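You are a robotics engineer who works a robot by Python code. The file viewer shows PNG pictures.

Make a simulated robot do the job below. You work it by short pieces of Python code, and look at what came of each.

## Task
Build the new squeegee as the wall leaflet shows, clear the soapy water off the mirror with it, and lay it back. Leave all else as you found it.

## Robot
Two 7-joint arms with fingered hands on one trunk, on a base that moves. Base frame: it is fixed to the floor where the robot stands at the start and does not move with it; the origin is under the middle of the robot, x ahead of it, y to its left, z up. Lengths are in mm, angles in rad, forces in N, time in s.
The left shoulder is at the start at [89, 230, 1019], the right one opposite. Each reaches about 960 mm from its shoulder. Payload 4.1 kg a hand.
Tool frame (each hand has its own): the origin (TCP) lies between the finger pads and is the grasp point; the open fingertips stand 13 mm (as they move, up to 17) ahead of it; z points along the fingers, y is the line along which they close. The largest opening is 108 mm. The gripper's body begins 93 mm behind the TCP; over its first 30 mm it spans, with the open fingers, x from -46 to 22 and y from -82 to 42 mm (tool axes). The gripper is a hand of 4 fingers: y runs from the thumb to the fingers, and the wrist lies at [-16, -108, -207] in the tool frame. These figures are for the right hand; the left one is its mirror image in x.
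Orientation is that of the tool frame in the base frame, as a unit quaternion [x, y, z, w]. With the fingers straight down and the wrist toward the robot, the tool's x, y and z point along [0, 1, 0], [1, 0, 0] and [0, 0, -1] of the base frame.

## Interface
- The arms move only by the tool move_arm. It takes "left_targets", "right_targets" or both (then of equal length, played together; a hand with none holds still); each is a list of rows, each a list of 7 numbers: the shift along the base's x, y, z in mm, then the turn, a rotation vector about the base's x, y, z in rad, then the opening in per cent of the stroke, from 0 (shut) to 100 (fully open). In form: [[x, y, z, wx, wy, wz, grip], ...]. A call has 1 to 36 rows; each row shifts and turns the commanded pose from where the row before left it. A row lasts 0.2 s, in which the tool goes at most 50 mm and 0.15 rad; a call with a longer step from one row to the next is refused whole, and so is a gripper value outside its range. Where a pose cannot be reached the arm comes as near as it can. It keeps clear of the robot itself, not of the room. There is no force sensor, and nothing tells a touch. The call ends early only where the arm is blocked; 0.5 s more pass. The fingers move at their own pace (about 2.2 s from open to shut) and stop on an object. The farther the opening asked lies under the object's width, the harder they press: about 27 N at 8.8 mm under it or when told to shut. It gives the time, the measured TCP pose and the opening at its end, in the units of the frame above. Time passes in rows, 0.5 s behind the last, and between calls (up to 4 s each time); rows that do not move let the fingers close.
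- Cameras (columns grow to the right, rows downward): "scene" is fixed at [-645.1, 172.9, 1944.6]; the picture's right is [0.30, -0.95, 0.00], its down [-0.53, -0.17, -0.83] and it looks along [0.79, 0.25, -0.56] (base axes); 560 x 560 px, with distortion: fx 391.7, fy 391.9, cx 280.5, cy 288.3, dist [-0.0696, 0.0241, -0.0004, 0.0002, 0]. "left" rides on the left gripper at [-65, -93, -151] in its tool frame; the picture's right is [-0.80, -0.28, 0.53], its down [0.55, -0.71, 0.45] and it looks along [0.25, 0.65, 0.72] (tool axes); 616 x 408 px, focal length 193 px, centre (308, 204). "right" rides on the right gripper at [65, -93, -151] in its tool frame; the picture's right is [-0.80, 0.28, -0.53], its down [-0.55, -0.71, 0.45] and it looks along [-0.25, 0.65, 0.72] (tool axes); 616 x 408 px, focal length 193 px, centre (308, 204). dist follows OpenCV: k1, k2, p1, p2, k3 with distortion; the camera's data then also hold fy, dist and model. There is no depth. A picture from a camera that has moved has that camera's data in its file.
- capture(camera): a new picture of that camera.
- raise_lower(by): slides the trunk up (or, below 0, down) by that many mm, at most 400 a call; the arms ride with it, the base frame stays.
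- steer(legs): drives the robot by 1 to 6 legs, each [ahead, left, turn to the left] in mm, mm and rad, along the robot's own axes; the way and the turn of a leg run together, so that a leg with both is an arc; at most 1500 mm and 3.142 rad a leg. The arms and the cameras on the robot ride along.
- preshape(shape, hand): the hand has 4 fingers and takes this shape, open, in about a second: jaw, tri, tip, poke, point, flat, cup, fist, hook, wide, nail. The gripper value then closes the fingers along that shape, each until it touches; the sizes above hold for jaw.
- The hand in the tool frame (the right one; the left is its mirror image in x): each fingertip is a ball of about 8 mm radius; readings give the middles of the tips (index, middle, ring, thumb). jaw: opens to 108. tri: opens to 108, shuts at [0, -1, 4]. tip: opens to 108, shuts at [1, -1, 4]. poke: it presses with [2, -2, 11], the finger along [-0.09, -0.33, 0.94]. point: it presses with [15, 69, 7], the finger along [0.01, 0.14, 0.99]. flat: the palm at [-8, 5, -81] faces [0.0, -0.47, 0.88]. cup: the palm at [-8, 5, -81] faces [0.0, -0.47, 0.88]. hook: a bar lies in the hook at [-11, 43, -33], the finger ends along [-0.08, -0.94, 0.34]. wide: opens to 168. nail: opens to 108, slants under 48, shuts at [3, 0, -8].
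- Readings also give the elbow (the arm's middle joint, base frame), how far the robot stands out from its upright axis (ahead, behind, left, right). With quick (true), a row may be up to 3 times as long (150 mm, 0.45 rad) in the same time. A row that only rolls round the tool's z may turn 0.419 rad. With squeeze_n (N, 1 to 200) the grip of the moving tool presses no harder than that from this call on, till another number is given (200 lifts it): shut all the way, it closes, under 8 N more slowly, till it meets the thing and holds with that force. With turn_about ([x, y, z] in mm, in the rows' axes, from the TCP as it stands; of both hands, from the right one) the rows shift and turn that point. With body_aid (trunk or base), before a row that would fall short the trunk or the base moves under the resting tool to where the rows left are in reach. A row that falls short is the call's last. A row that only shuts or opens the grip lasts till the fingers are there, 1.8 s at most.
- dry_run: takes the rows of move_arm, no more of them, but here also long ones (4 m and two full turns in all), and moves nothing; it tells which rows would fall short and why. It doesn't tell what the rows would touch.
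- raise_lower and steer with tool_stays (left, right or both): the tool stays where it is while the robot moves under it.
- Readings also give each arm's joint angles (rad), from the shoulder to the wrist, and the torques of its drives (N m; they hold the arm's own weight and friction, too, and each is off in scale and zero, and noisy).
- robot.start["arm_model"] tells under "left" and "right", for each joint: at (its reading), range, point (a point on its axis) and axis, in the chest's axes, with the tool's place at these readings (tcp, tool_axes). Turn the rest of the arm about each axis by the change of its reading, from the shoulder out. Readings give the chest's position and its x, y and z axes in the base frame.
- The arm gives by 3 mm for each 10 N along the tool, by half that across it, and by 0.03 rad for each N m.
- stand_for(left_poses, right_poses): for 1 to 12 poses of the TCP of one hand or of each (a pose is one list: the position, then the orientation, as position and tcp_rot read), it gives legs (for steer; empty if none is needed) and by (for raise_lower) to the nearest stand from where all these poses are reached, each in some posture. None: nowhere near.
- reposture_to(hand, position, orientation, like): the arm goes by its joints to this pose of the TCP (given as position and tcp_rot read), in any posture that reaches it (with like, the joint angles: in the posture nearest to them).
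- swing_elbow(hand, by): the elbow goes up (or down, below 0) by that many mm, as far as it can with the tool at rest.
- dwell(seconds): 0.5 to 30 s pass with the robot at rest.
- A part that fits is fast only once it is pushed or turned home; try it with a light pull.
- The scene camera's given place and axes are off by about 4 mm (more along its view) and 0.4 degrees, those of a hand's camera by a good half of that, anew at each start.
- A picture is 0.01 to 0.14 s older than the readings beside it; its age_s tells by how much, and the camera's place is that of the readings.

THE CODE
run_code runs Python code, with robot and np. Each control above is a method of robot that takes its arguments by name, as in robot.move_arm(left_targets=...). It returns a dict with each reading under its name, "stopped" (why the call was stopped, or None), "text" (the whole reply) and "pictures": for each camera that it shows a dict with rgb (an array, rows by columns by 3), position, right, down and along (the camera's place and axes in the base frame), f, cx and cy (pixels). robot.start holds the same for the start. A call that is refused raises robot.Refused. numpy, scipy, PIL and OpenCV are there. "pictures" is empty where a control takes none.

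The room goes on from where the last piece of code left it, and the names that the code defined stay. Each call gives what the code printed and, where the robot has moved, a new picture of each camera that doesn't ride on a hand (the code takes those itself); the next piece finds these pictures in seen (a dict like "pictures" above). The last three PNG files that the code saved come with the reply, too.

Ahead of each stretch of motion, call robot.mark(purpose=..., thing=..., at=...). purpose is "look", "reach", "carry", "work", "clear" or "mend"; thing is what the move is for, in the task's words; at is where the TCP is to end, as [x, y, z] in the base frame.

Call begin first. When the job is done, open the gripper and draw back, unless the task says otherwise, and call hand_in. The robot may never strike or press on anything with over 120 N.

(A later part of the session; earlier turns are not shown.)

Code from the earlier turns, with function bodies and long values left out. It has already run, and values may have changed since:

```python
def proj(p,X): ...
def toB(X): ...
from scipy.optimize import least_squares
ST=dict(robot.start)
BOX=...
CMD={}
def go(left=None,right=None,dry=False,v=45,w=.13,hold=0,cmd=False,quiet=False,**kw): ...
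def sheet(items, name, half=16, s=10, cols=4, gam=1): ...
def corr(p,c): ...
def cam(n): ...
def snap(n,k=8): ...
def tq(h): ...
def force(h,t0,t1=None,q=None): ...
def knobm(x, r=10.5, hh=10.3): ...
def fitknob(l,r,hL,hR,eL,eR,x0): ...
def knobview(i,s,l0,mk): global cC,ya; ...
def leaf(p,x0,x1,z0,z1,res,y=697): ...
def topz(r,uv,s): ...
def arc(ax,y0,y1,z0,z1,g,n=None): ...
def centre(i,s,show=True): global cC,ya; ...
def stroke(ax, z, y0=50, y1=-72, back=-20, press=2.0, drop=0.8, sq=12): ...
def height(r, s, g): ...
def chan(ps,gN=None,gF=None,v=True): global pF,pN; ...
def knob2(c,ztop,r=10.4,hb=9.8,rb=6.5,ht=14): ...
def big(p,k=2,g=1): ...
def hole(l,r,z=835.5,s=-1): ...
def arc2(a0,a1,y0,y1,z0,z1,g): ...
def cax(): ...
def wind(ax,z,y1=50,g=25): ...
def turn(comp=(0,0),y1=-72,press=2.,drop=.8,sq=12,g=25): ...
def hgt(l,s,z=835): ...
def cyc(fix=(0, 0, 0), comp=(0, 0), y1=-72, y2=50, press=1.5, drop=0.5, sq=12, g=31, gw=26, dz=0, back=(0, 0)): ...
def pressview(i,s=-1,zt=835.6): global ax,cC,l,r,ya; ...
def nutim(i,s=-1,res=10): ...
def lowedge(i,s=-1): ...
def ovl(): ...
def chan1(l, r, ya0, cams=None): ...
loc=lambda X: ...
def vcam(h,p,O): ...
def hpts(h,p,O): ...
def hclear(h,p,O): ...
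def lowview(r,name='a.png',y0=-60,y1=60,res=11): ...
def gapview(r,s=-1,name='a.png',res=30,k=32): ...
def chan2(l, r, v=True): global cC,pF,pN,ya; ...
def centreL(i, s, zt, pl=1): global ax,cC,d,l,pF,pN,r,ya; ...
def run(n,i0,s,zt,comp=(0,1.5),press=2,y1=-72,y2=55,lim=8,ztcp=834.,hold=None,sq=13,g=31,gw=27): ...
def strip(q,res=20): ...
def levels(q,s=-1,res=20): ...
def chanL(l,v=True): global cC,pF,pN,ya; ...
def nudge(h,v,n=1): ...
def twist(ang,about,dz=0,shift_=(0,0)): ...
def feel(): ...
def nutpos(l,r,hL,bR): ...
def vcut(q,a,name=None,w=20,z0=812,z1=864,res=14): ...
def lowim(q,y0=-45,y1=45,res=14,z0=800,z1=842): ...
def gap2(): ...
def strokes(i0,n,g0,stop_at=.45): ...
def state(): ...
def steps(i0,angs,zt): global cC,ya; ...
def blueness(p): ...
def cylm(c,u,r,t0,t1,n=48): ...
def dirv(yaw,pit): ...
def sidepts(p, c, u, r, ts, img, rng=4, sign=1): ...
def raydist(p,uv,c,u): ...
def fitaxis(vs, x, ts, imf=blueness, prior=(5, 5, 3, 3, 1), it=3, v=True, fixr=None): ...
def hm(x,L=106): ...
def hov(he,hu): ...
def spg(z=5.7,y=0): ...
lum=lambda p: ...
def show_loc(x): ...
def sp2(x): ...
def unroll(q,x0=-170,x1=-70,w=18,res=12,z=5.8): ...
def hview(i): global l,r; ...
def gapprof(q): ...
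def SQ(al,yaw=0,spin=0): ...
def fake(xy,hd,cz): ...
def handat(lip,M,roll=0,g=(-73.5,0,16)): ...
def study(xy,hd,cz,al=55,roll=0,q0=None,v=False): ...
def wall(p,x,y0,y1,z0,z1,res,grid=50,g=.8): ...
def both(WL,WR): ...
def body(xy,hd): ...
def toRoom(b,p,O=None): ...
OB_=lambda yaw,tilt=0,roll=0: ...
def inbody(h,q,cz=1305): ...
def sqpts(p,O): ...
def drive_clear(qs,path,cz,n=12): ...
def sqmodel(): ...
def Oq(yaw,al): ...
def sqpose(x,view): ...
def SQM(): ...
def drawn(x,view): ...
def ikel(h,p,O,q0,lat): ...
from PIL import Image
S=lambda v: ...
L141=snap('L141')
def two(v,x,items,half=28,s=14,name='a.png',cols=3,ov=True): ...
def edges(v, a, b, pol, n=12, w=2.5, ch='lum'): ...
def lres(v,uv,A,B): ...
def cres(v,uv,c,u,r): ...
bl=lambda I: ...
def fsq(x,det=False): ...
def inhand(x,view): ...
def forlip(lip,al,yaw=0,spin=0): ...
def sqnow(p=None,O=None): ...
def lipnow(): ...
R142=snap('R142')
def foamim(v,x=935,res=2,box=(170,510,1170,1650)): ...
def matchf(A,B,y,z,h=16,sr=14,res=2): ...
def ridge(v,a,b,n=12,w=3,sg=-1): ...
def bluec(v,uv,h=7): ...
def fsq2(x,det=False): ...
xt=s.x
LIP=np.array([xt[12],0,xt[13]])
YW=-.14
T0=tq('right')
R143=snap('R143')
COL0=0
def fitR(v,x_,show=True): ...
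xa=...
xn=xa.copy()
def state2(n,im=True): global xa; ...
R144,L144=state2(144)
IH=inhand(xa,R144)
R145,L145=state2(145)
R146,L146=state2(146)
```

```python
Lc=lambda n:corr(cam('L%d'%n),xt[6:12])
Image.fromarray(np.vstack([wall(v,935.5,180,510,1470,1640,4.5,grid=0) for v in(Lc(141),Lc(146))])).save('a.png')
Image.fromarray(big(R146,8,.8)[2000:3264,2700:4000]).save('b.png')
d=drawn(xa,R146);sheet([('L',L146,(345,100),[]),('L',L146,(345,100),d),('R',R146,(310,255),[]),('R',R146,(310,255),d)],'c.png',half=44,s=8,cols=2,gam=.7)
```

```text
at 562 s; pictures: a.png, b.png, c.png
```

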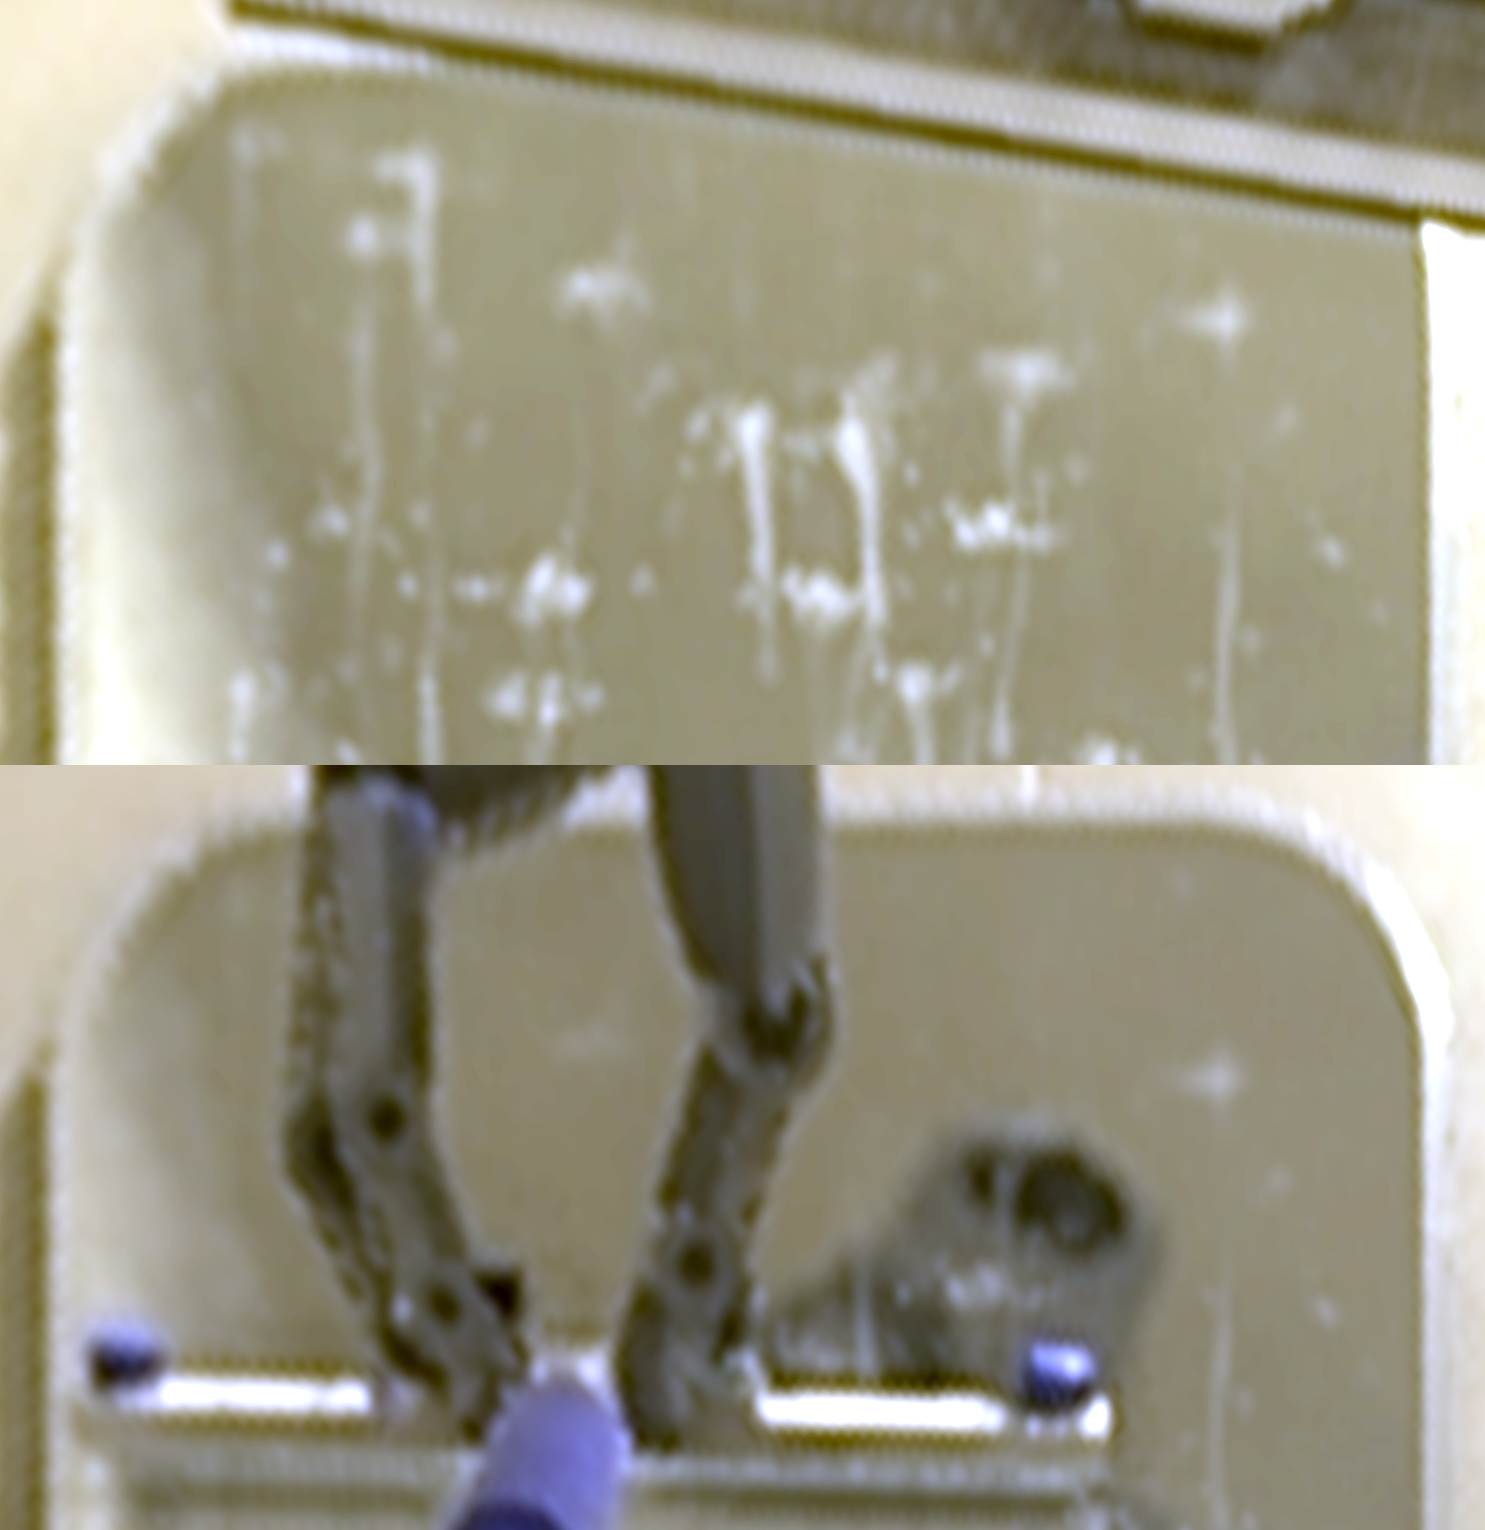

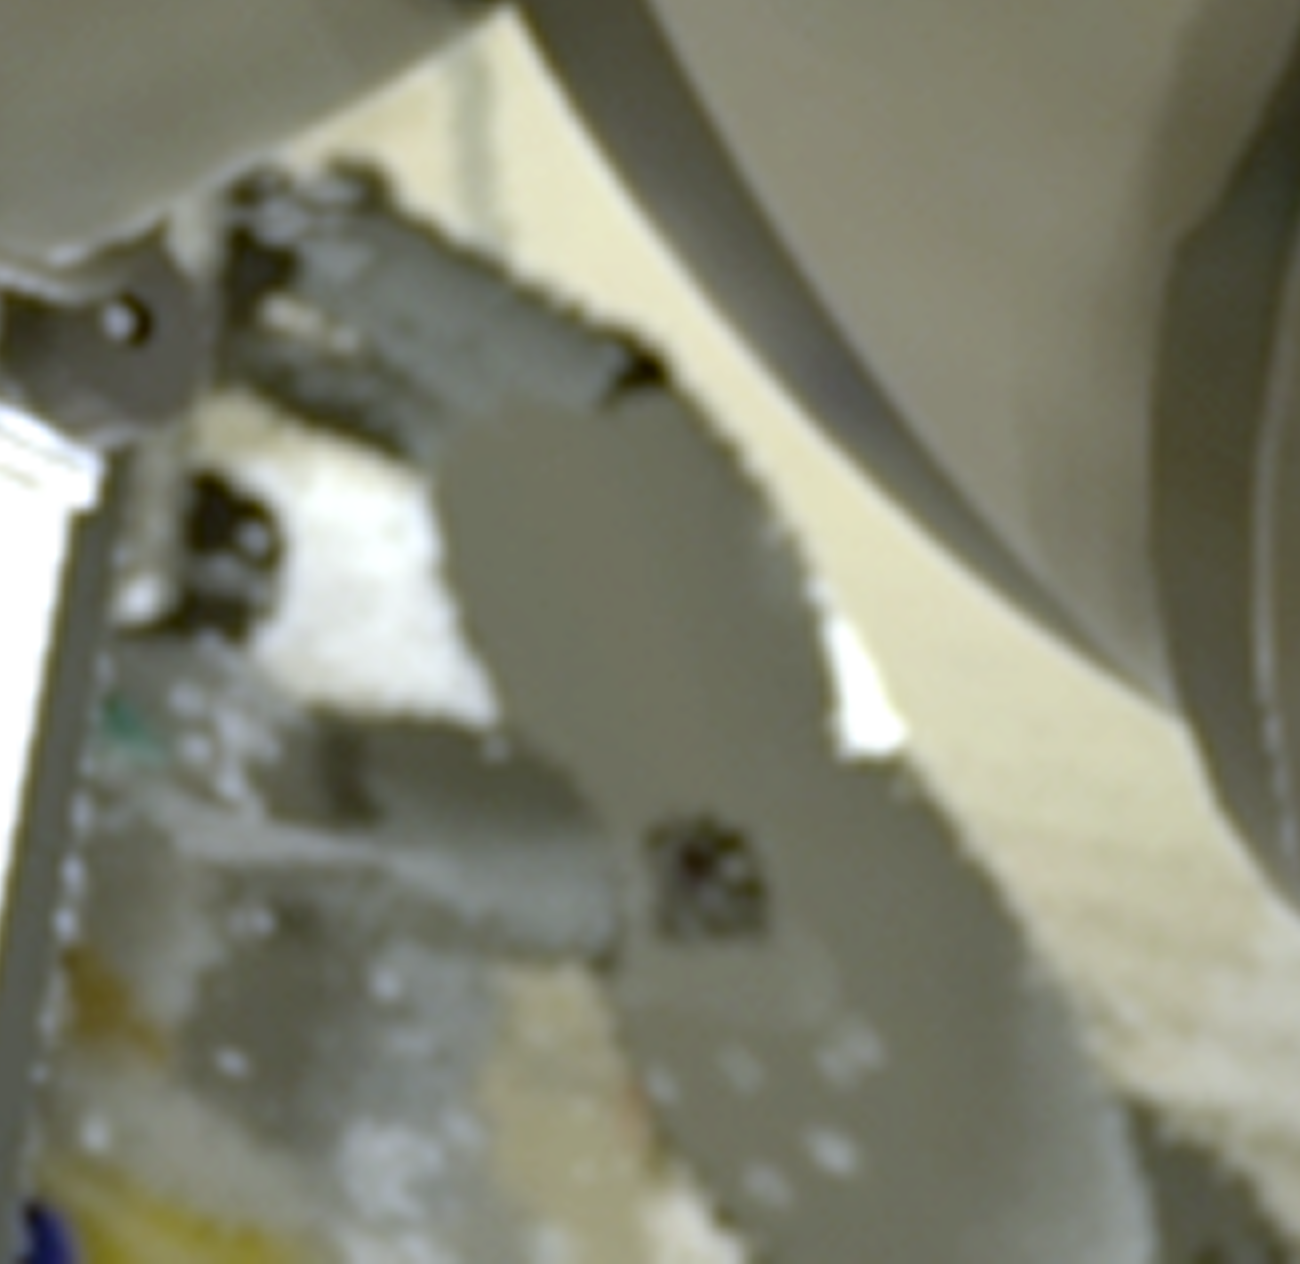

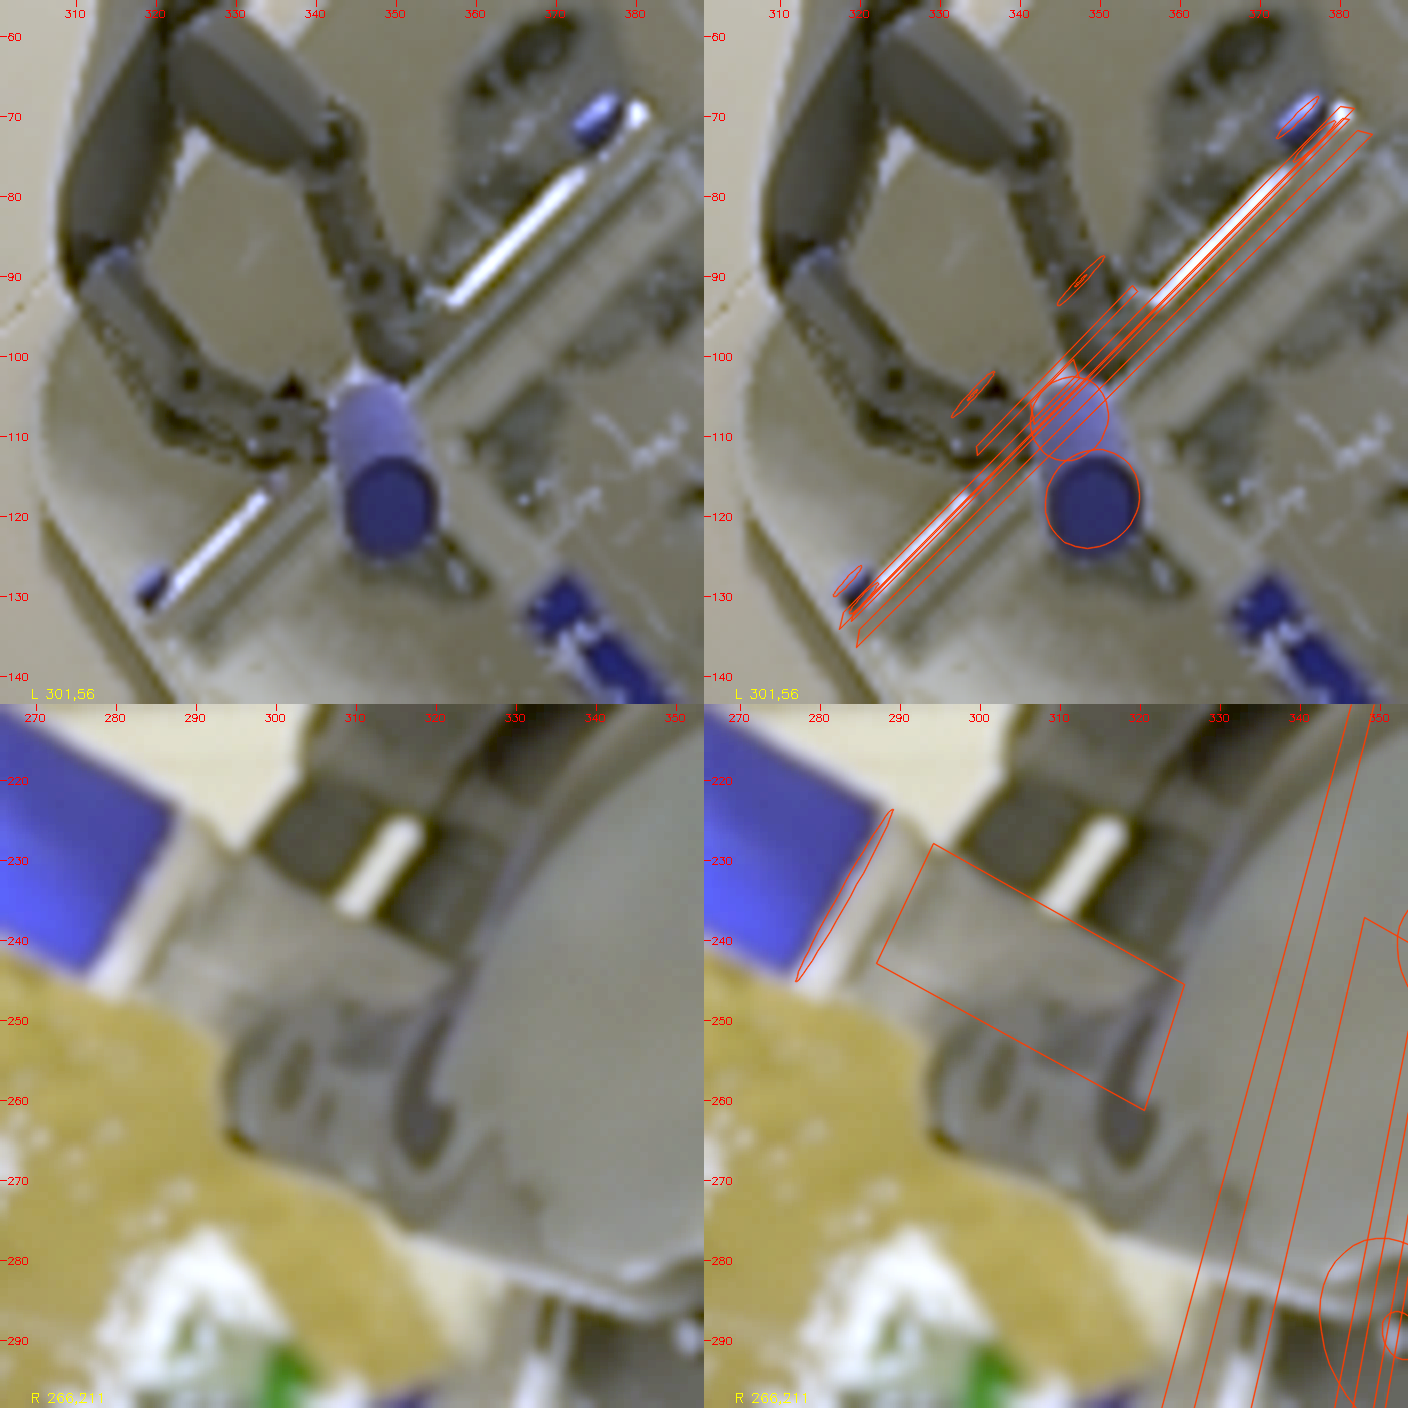

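```python
IH=inhand(xa,R146)
go(right=[(*forlip([942.8,381,1475],52,YW),0,10),(*forlip([943,381,1440],58,YW),0,16),(*forlip([943,381,1350],58,YW),0,18)],cmd=True)
R147,L147=state2(147)
Image.fromarray(np.hstack([wall(L141,935.5,180,510,1300,1640,2.7),wall(L147,935.5,180,510,1300,1640,2.7)])).save('a.png')
Image.fromarray(big(R147,4,.8)[800:,800:2200]).save('b.png')
```

```text
right at [ 870.1  383.1 1326.2] err [-2.   0.1 -0.9] rot err deg [ 0.3 -0.4 -0.1] gap 10.4 q [1.452, 0.513, -0.979, 1.436, 1.326, -1.122, -0.389] clear (45, 'fing', 'front')
["right joints allow a turn about the tool's z of: [2.967, -0.873]"]
in-hand [-0.93, -1.39, -1.13, 3.38, -7.44, -3.15] med 0.16 [12, 12, 16, 16, 5] -5.26
lip L [ 939.3  491.  1355.1] R [ 937.8  269.  1354.4] alpha 53.9 gap 10.4 [[8.2, 11.7, 3.8], [-9.9, 11.6, 2.7], [-27.0, 11.2, 0.1], [0.1, -16.2, 2.8]] tq [28.5  8.8  9.4 -0.5 -1.2  1.2  0.2]
at 564 s; pictures: scene, a.png, b.png
```

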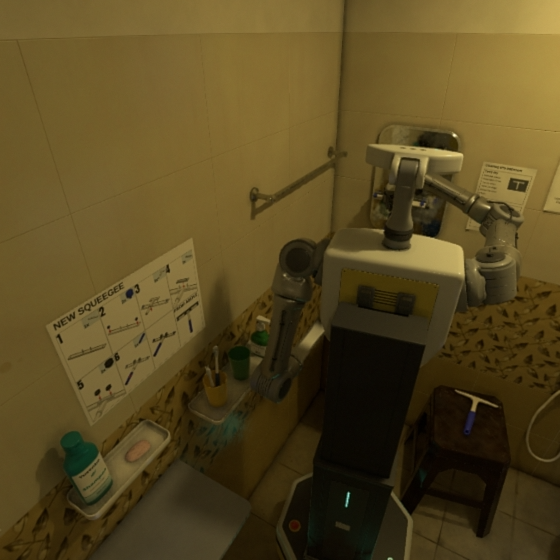

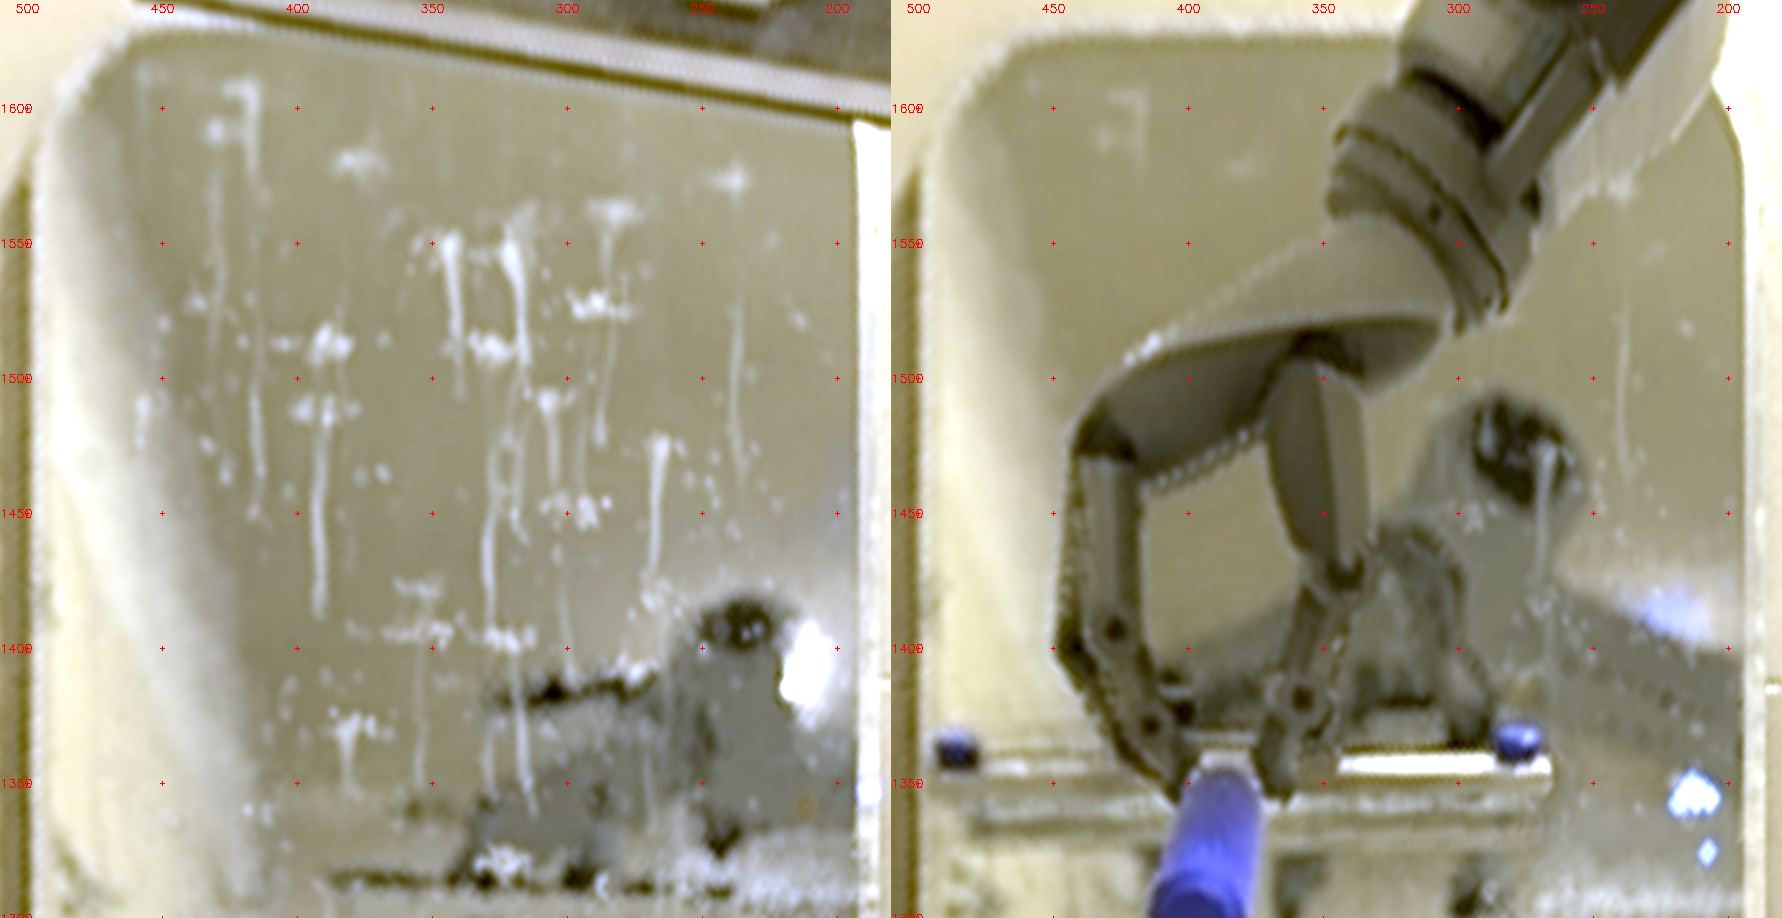

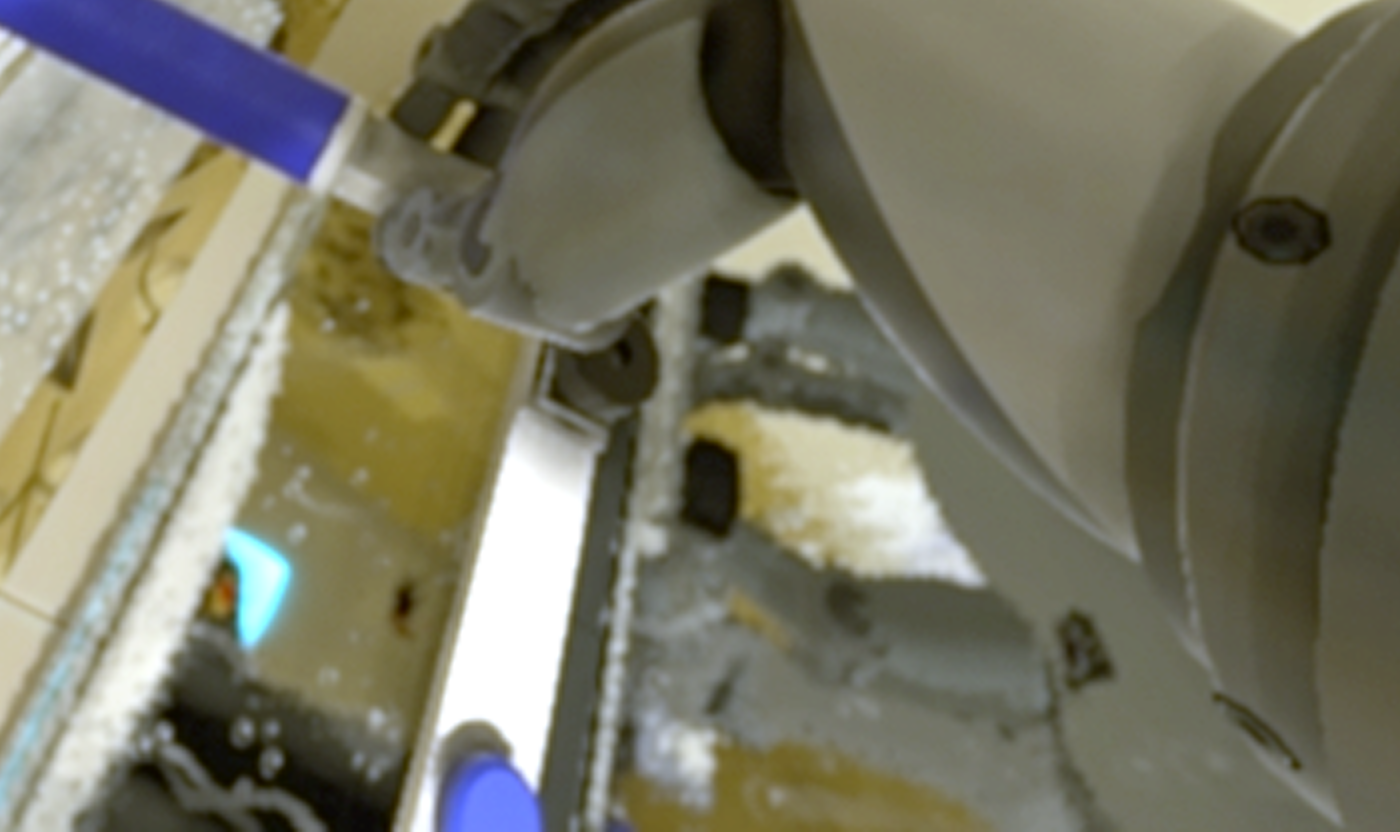

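```python
xr0=xt[:6].copy()
def fitR(v,x_,show=True):
    x_=np.array(x_[:6],float);hw=10.26
    for it in range(3):
        c,M=sqpose(x_,v);P=lambda *a:proj(v,toB(c+M@np.array(a,float)))[0];w=6 if it==0 else 2.5
        e={'tl':edges(v,P(-hw,-44,0),P(-hw,-82,0),1,w=w),'tr':edges(v,P(hw,-44,0),P(hw,-85,0),-1,w=w)}
        a,b=P(-78,0,5.6),P(-160,0,5.6);d=(b-a)/np.linalg.norm(b-a);nr=np.array([d[1],-d[0]]);rg=lambda I:I[...,0]+I[...,1]
        e['h1']=edges(v,b+nr*13,a+nr*12.4,-1,w=w,ch=rg,n=16);e['h2']=edges(v,b-nr*13,a-nr*12.4,1,w=w,ch=rg,n=16)
        e['col']=edges(v,P(-73.5,0,5.6)+nr*7,P(-73.5,0,5.6)-nr*7,-1,w=w,n=5)
        def f(x):
            c,M=sqpose(x,v);S=lambda *a:c+M@np.array(a,float);ln=lambda uv,X,Z:lres(v,uv,S(X,-100,Z),S(X,100,Z))
            return np.r_[ln(e['tl'],-hw,0)/.2,ln(e['tr'],hw,0)/.2,cres(v,np.r_[e['h1'],e['h2']],S(-120,0,5.6),M[:,0],11.66)/.4,((proj(v,toB(S(-73.5,0,5.6)))[0]-e['col'].mean(0))@d-COL0)/.4,(x-xr0)/[2,.7,3,2.,20,6]]
        x_=least_squares(f,x_,loss='cauchy' if it else 'soft_l1').x
    if show: print('in-hand',x_.round(2).tolist(),'med',np.median(np.abs(f(x_))).round(2),[len(k) for k in e.values()],f(x_)[-7].round(2))
    return x_,e
xb=xt[:6]
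for v in(R142,R144,R145,R146,R147):
    xb,e=fitR(v,xb);c,M=sqpose(xb,v);print([c+M@(LIP+[0,s_*111,0]) for s_ in(1,-1)])
d=drawn(xb,R147);sheet([('R',R147,(335,340),d),('R',R147,(240,205),d+[p for k in e for p in e[k]]),('L',L147,(370,135),d)],'c.png',half=74,s=4,cols=3,gam=.7)
xa=xb;IH=inhand(xa,R147);c,M=sqnow(*CMD['right']);print('commanded lip',[c+M@(LIP+[0,s_*111,0]) for s_ in(1,-1)])
```

```text
in-hand [-1.12, -1.13, -1.25, 1.62, -0.37, -4.36] med 0.11 [12, 12, 16, 16, 5] 0.28
[array([ 882.7,  494.6, 1612.7]), array([ 888. ,  272.6, 1614.4])]
in-hand [-1.77, -1.18, -1.08, 2.23, 0.38, -1.37] med 0.14 [12, 12, 16, 16, 5] 1.77
[array([ 932.7,  493.5, 1622.7]), array([ 936.6,  271.6, 1625.6])]
in-hand [-1.77, -1.21, -1.06, 2.5, -0.18, -1.0] med 0.23 [12, 12, 16, 16, 5] 1.43
[array([ 936.9,  492.6, 1628. ]), array([ 938. ,  270.6, 1628. ])]
in-hand [-1.14, -0.98, -1.41, 3.38, -3.75, -2.87] med 0.16 [12, 12, 16, 16, 5] -0.66
[array([ 937.7,  488.9, 1498.4]), array([ 936.2,  267. , 1490.3])]
in-hand [-0.97, -1.37, -1.17, 3.21, -7.47, -3.19] med 0.1 [12, 12, 16, 16, 5] -2.54
[array([ 939.5,  491. , 1354.8]), array([ 937.5,  269. , 1354.6])]
commanded lip [array([ 942.3,  491.4, 1354.6]), array([ 940.5,  269.4, 1354.6])]
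at 564 s; pictures: c.png
```

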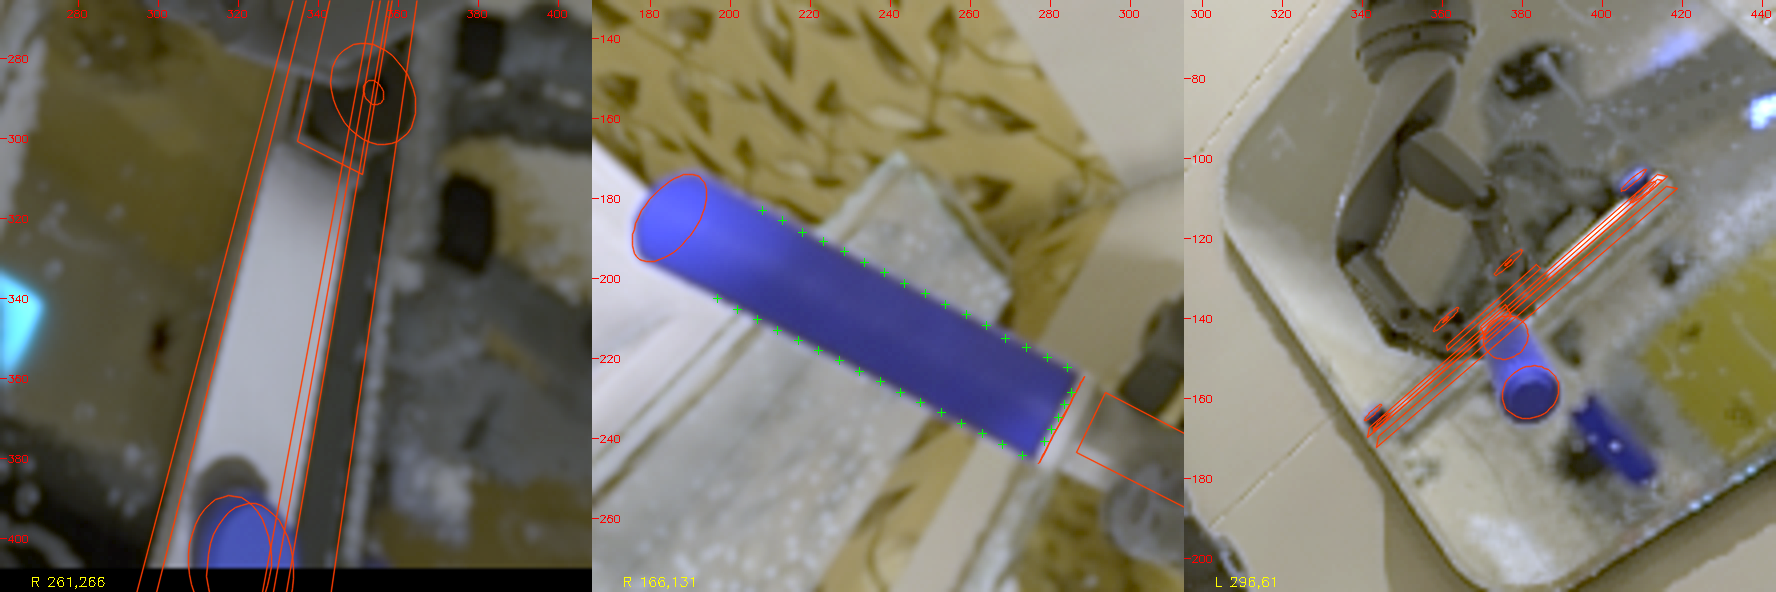

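```python
W=[(*forlip([941.6,381,1300],58,YW),0,18),(*forlip([941.6,381,1186],60,YW),0,18)]
p,O=W[-1][:2];c,M=sqnow(p,O);print('handle end',c+M@[-183,0,5.6],'clear',min((round(np.linalg.norm(a-np.clip(a,*BOX['glass']))-r_)) for a,r_ in hpts('right',p,O)+[(c+M@[t,0,5.6],12) for t in(-80,-110,-140,-183)]))
go(right=W,cmd=True)
R148,L148=state2(148)
Image.fromarray(np.hstack([wall(L141,935.5,180,510,1160,1640,2.2),wall(L148,935.5,180,510,1160,1640,2.2)])).save('a.png')
Image.fromarray(big(R148,2.5,.8)).save('b.png')
```

```text
handle end [ 757.4  381.5 1095.3] clear 20
right at [ 869.6  383.  1165.1] err [-0.3 -0.2 -0.4] rot err deg [-0.1  0.   0. ] gap 10.4 q [1.258, 0.422, -1.049, 1.325, 1.29, -0.984, -0.489] clear (40, 'body', 'front')
["right joints allow a turn about the tool's z of: [2.793, -0.698]"]
in-hand [-1.77, -1.57, -0.5, 2.38, -2.93, -2.46] med 0.1 [12, 12, 16, 16, 5] 0.16
lip L [ 940.5  492.7 1177.6] R [ 941.1  270.8 1182.2] alpha 64.6 gap 10.4 [[8.2, 11.7, 3.8], [-9.3, 11.8, 3.3], [-27.0, 11.2, 0.1], [0.1, -16.2, 2.8]] tq [30.2  6.5  9.3  4.1 -0.7  1.1  0.2]
at 567 s; pictures: scene, a.png, b.png
```

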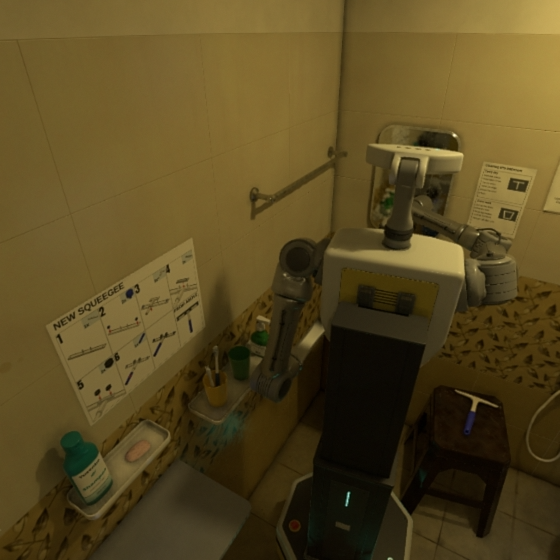

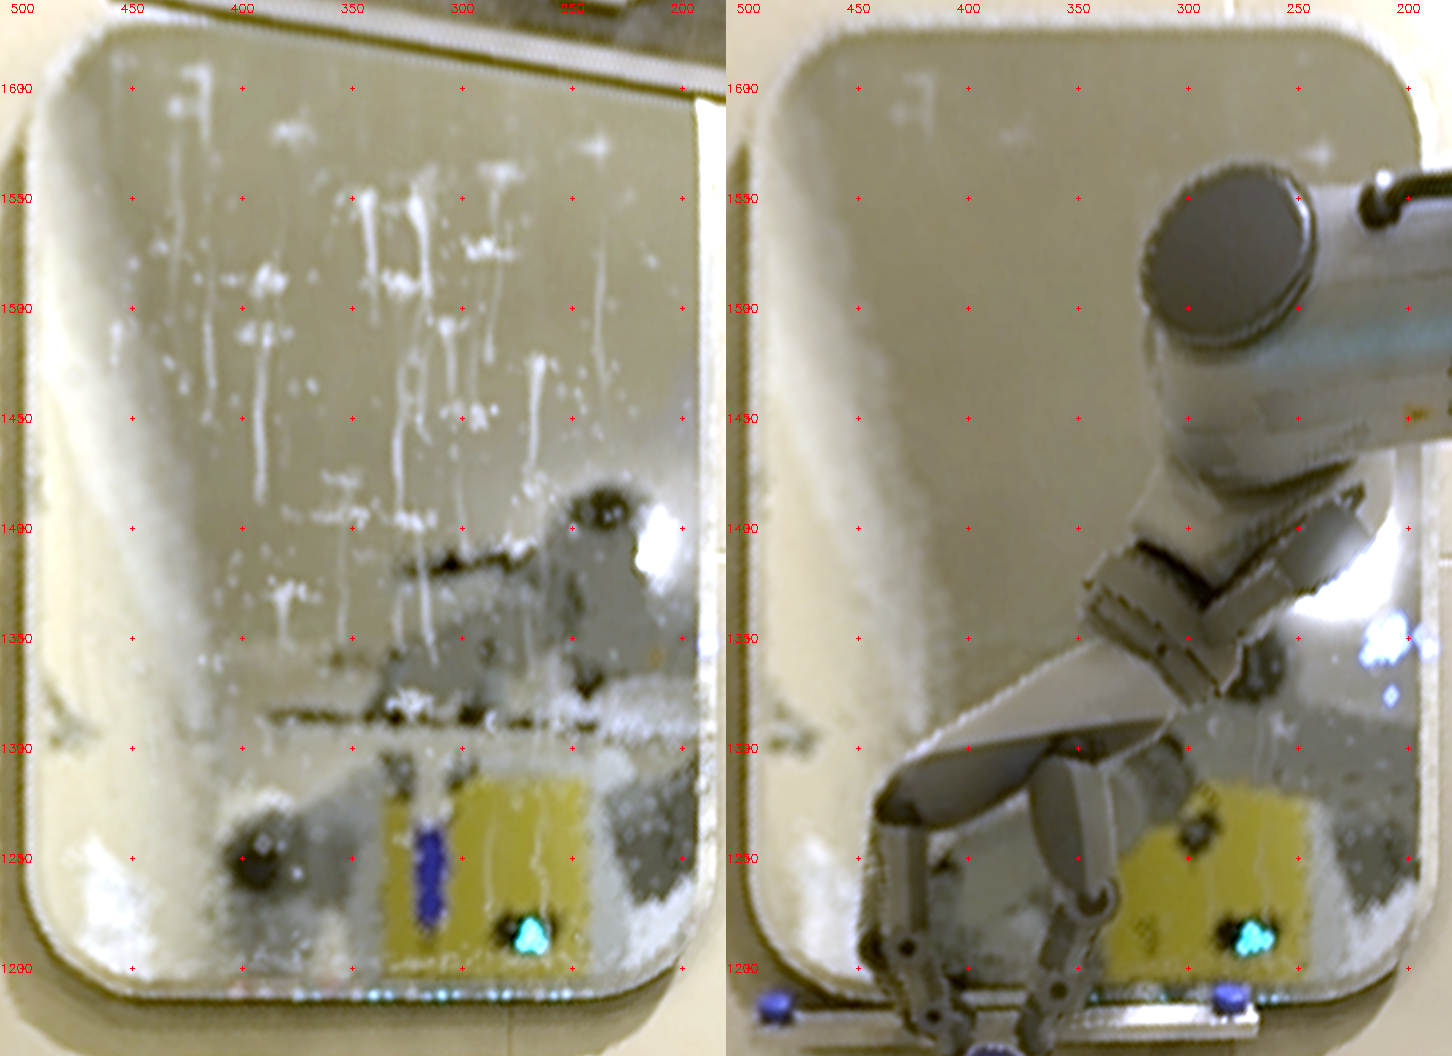

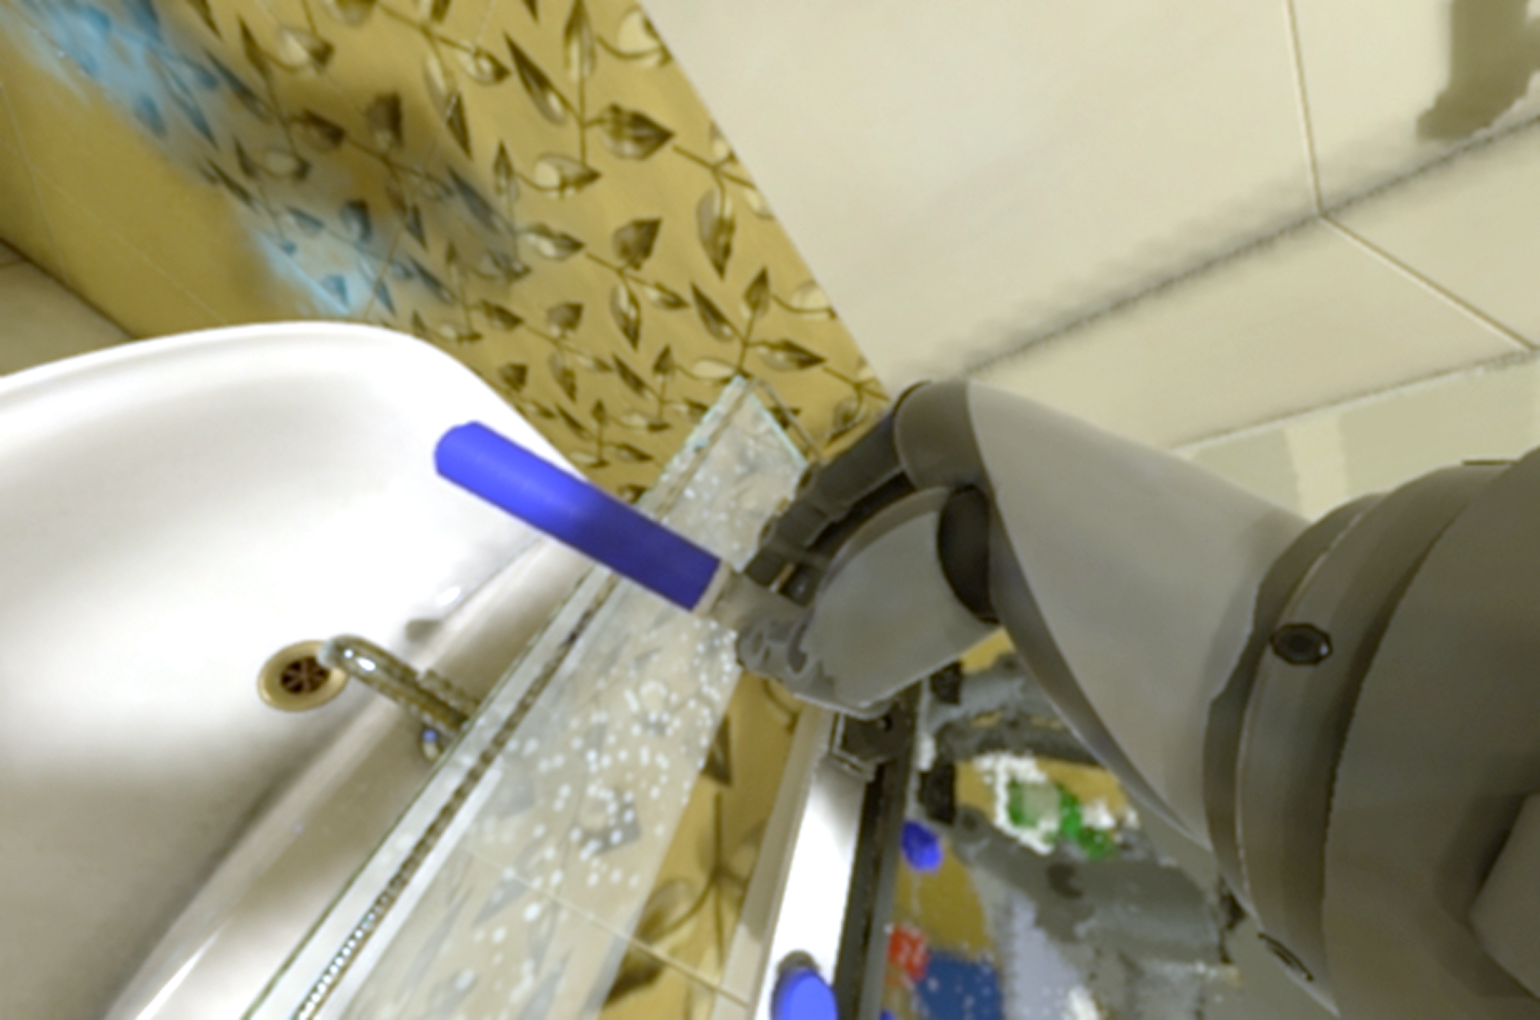

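```python
IH147=IH
robot.mark(purpose='work',thing='squeegee on the mirror, second stroke (right side)',at=[float(v) for v in toB(forlip([941.6,304,1186],60)[0])])
W=[(*forlip([918,380,1187],60,YW),0,20),(*forlip([900,370,1240],59,0),0,35),(*forlip([900,310,1590],57,.5),0,45),(*forlip([922,304,1634],57,.5),0,25),(*forlip([935,304,1636],57,.5),0,9),(*forlip([942,304,1636],57,.5),0,4)]
go(right=W,cmd=True,dry=True)
go(right=W,cmd=True)
R149,L149=state2(149)
Image.fromarray(np.hstack([wall(L141,935.5,180,510,1160,1660,2.2),wall(L149,935.5,180,510,1160,1660,2.2)])).save('a.png')
Image.fromarray(big(R149,2.5,.8)).save('b.png')
```

```text
right model end q [1.91, 0.53, -0.77, 0.88, 1.66, -1.55, -0.69] err 0.0 elbow [ 604.   24. 1615.] min clear (35, 'body', 'front', [870.0, 383.0, 1166.0])
16 rows ['every row is in reach']
right at [ 868.7  307.7 1612.3] err [-2.7  2.2  0.5] rot err deg [ 0.1 -0.3  0.2] gap 10.4 q [1.911, 0.543, -0.77, 0.908, 1.667, -1.548, -0.675] clear (43, 'fing', 'front')
["right joints allow a turn about the tool's z of: [2.793, -0.175]"]
in-hand [-1.45, -0.93, -1.13, 2.46, -7.43, -3.1] med 0.17 [12, 12, 15, 16, 5] -1.61
lip L [ 938.6  417.8 1635.3] R [ 940.3  195.8 1638. ] alpha 56.8 gap 10.4 [[8.2, 11.7, 3.8], [-10.2, 12.4, 3.1], [-27.0, 11.2, 0.1], [0.1, -16.2, 2.8]] tq [27.4  9.4  5.3 -0.7 -1.4  1.9  0.1]
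at 571 s; pictures: scene, a.png, b.png
```

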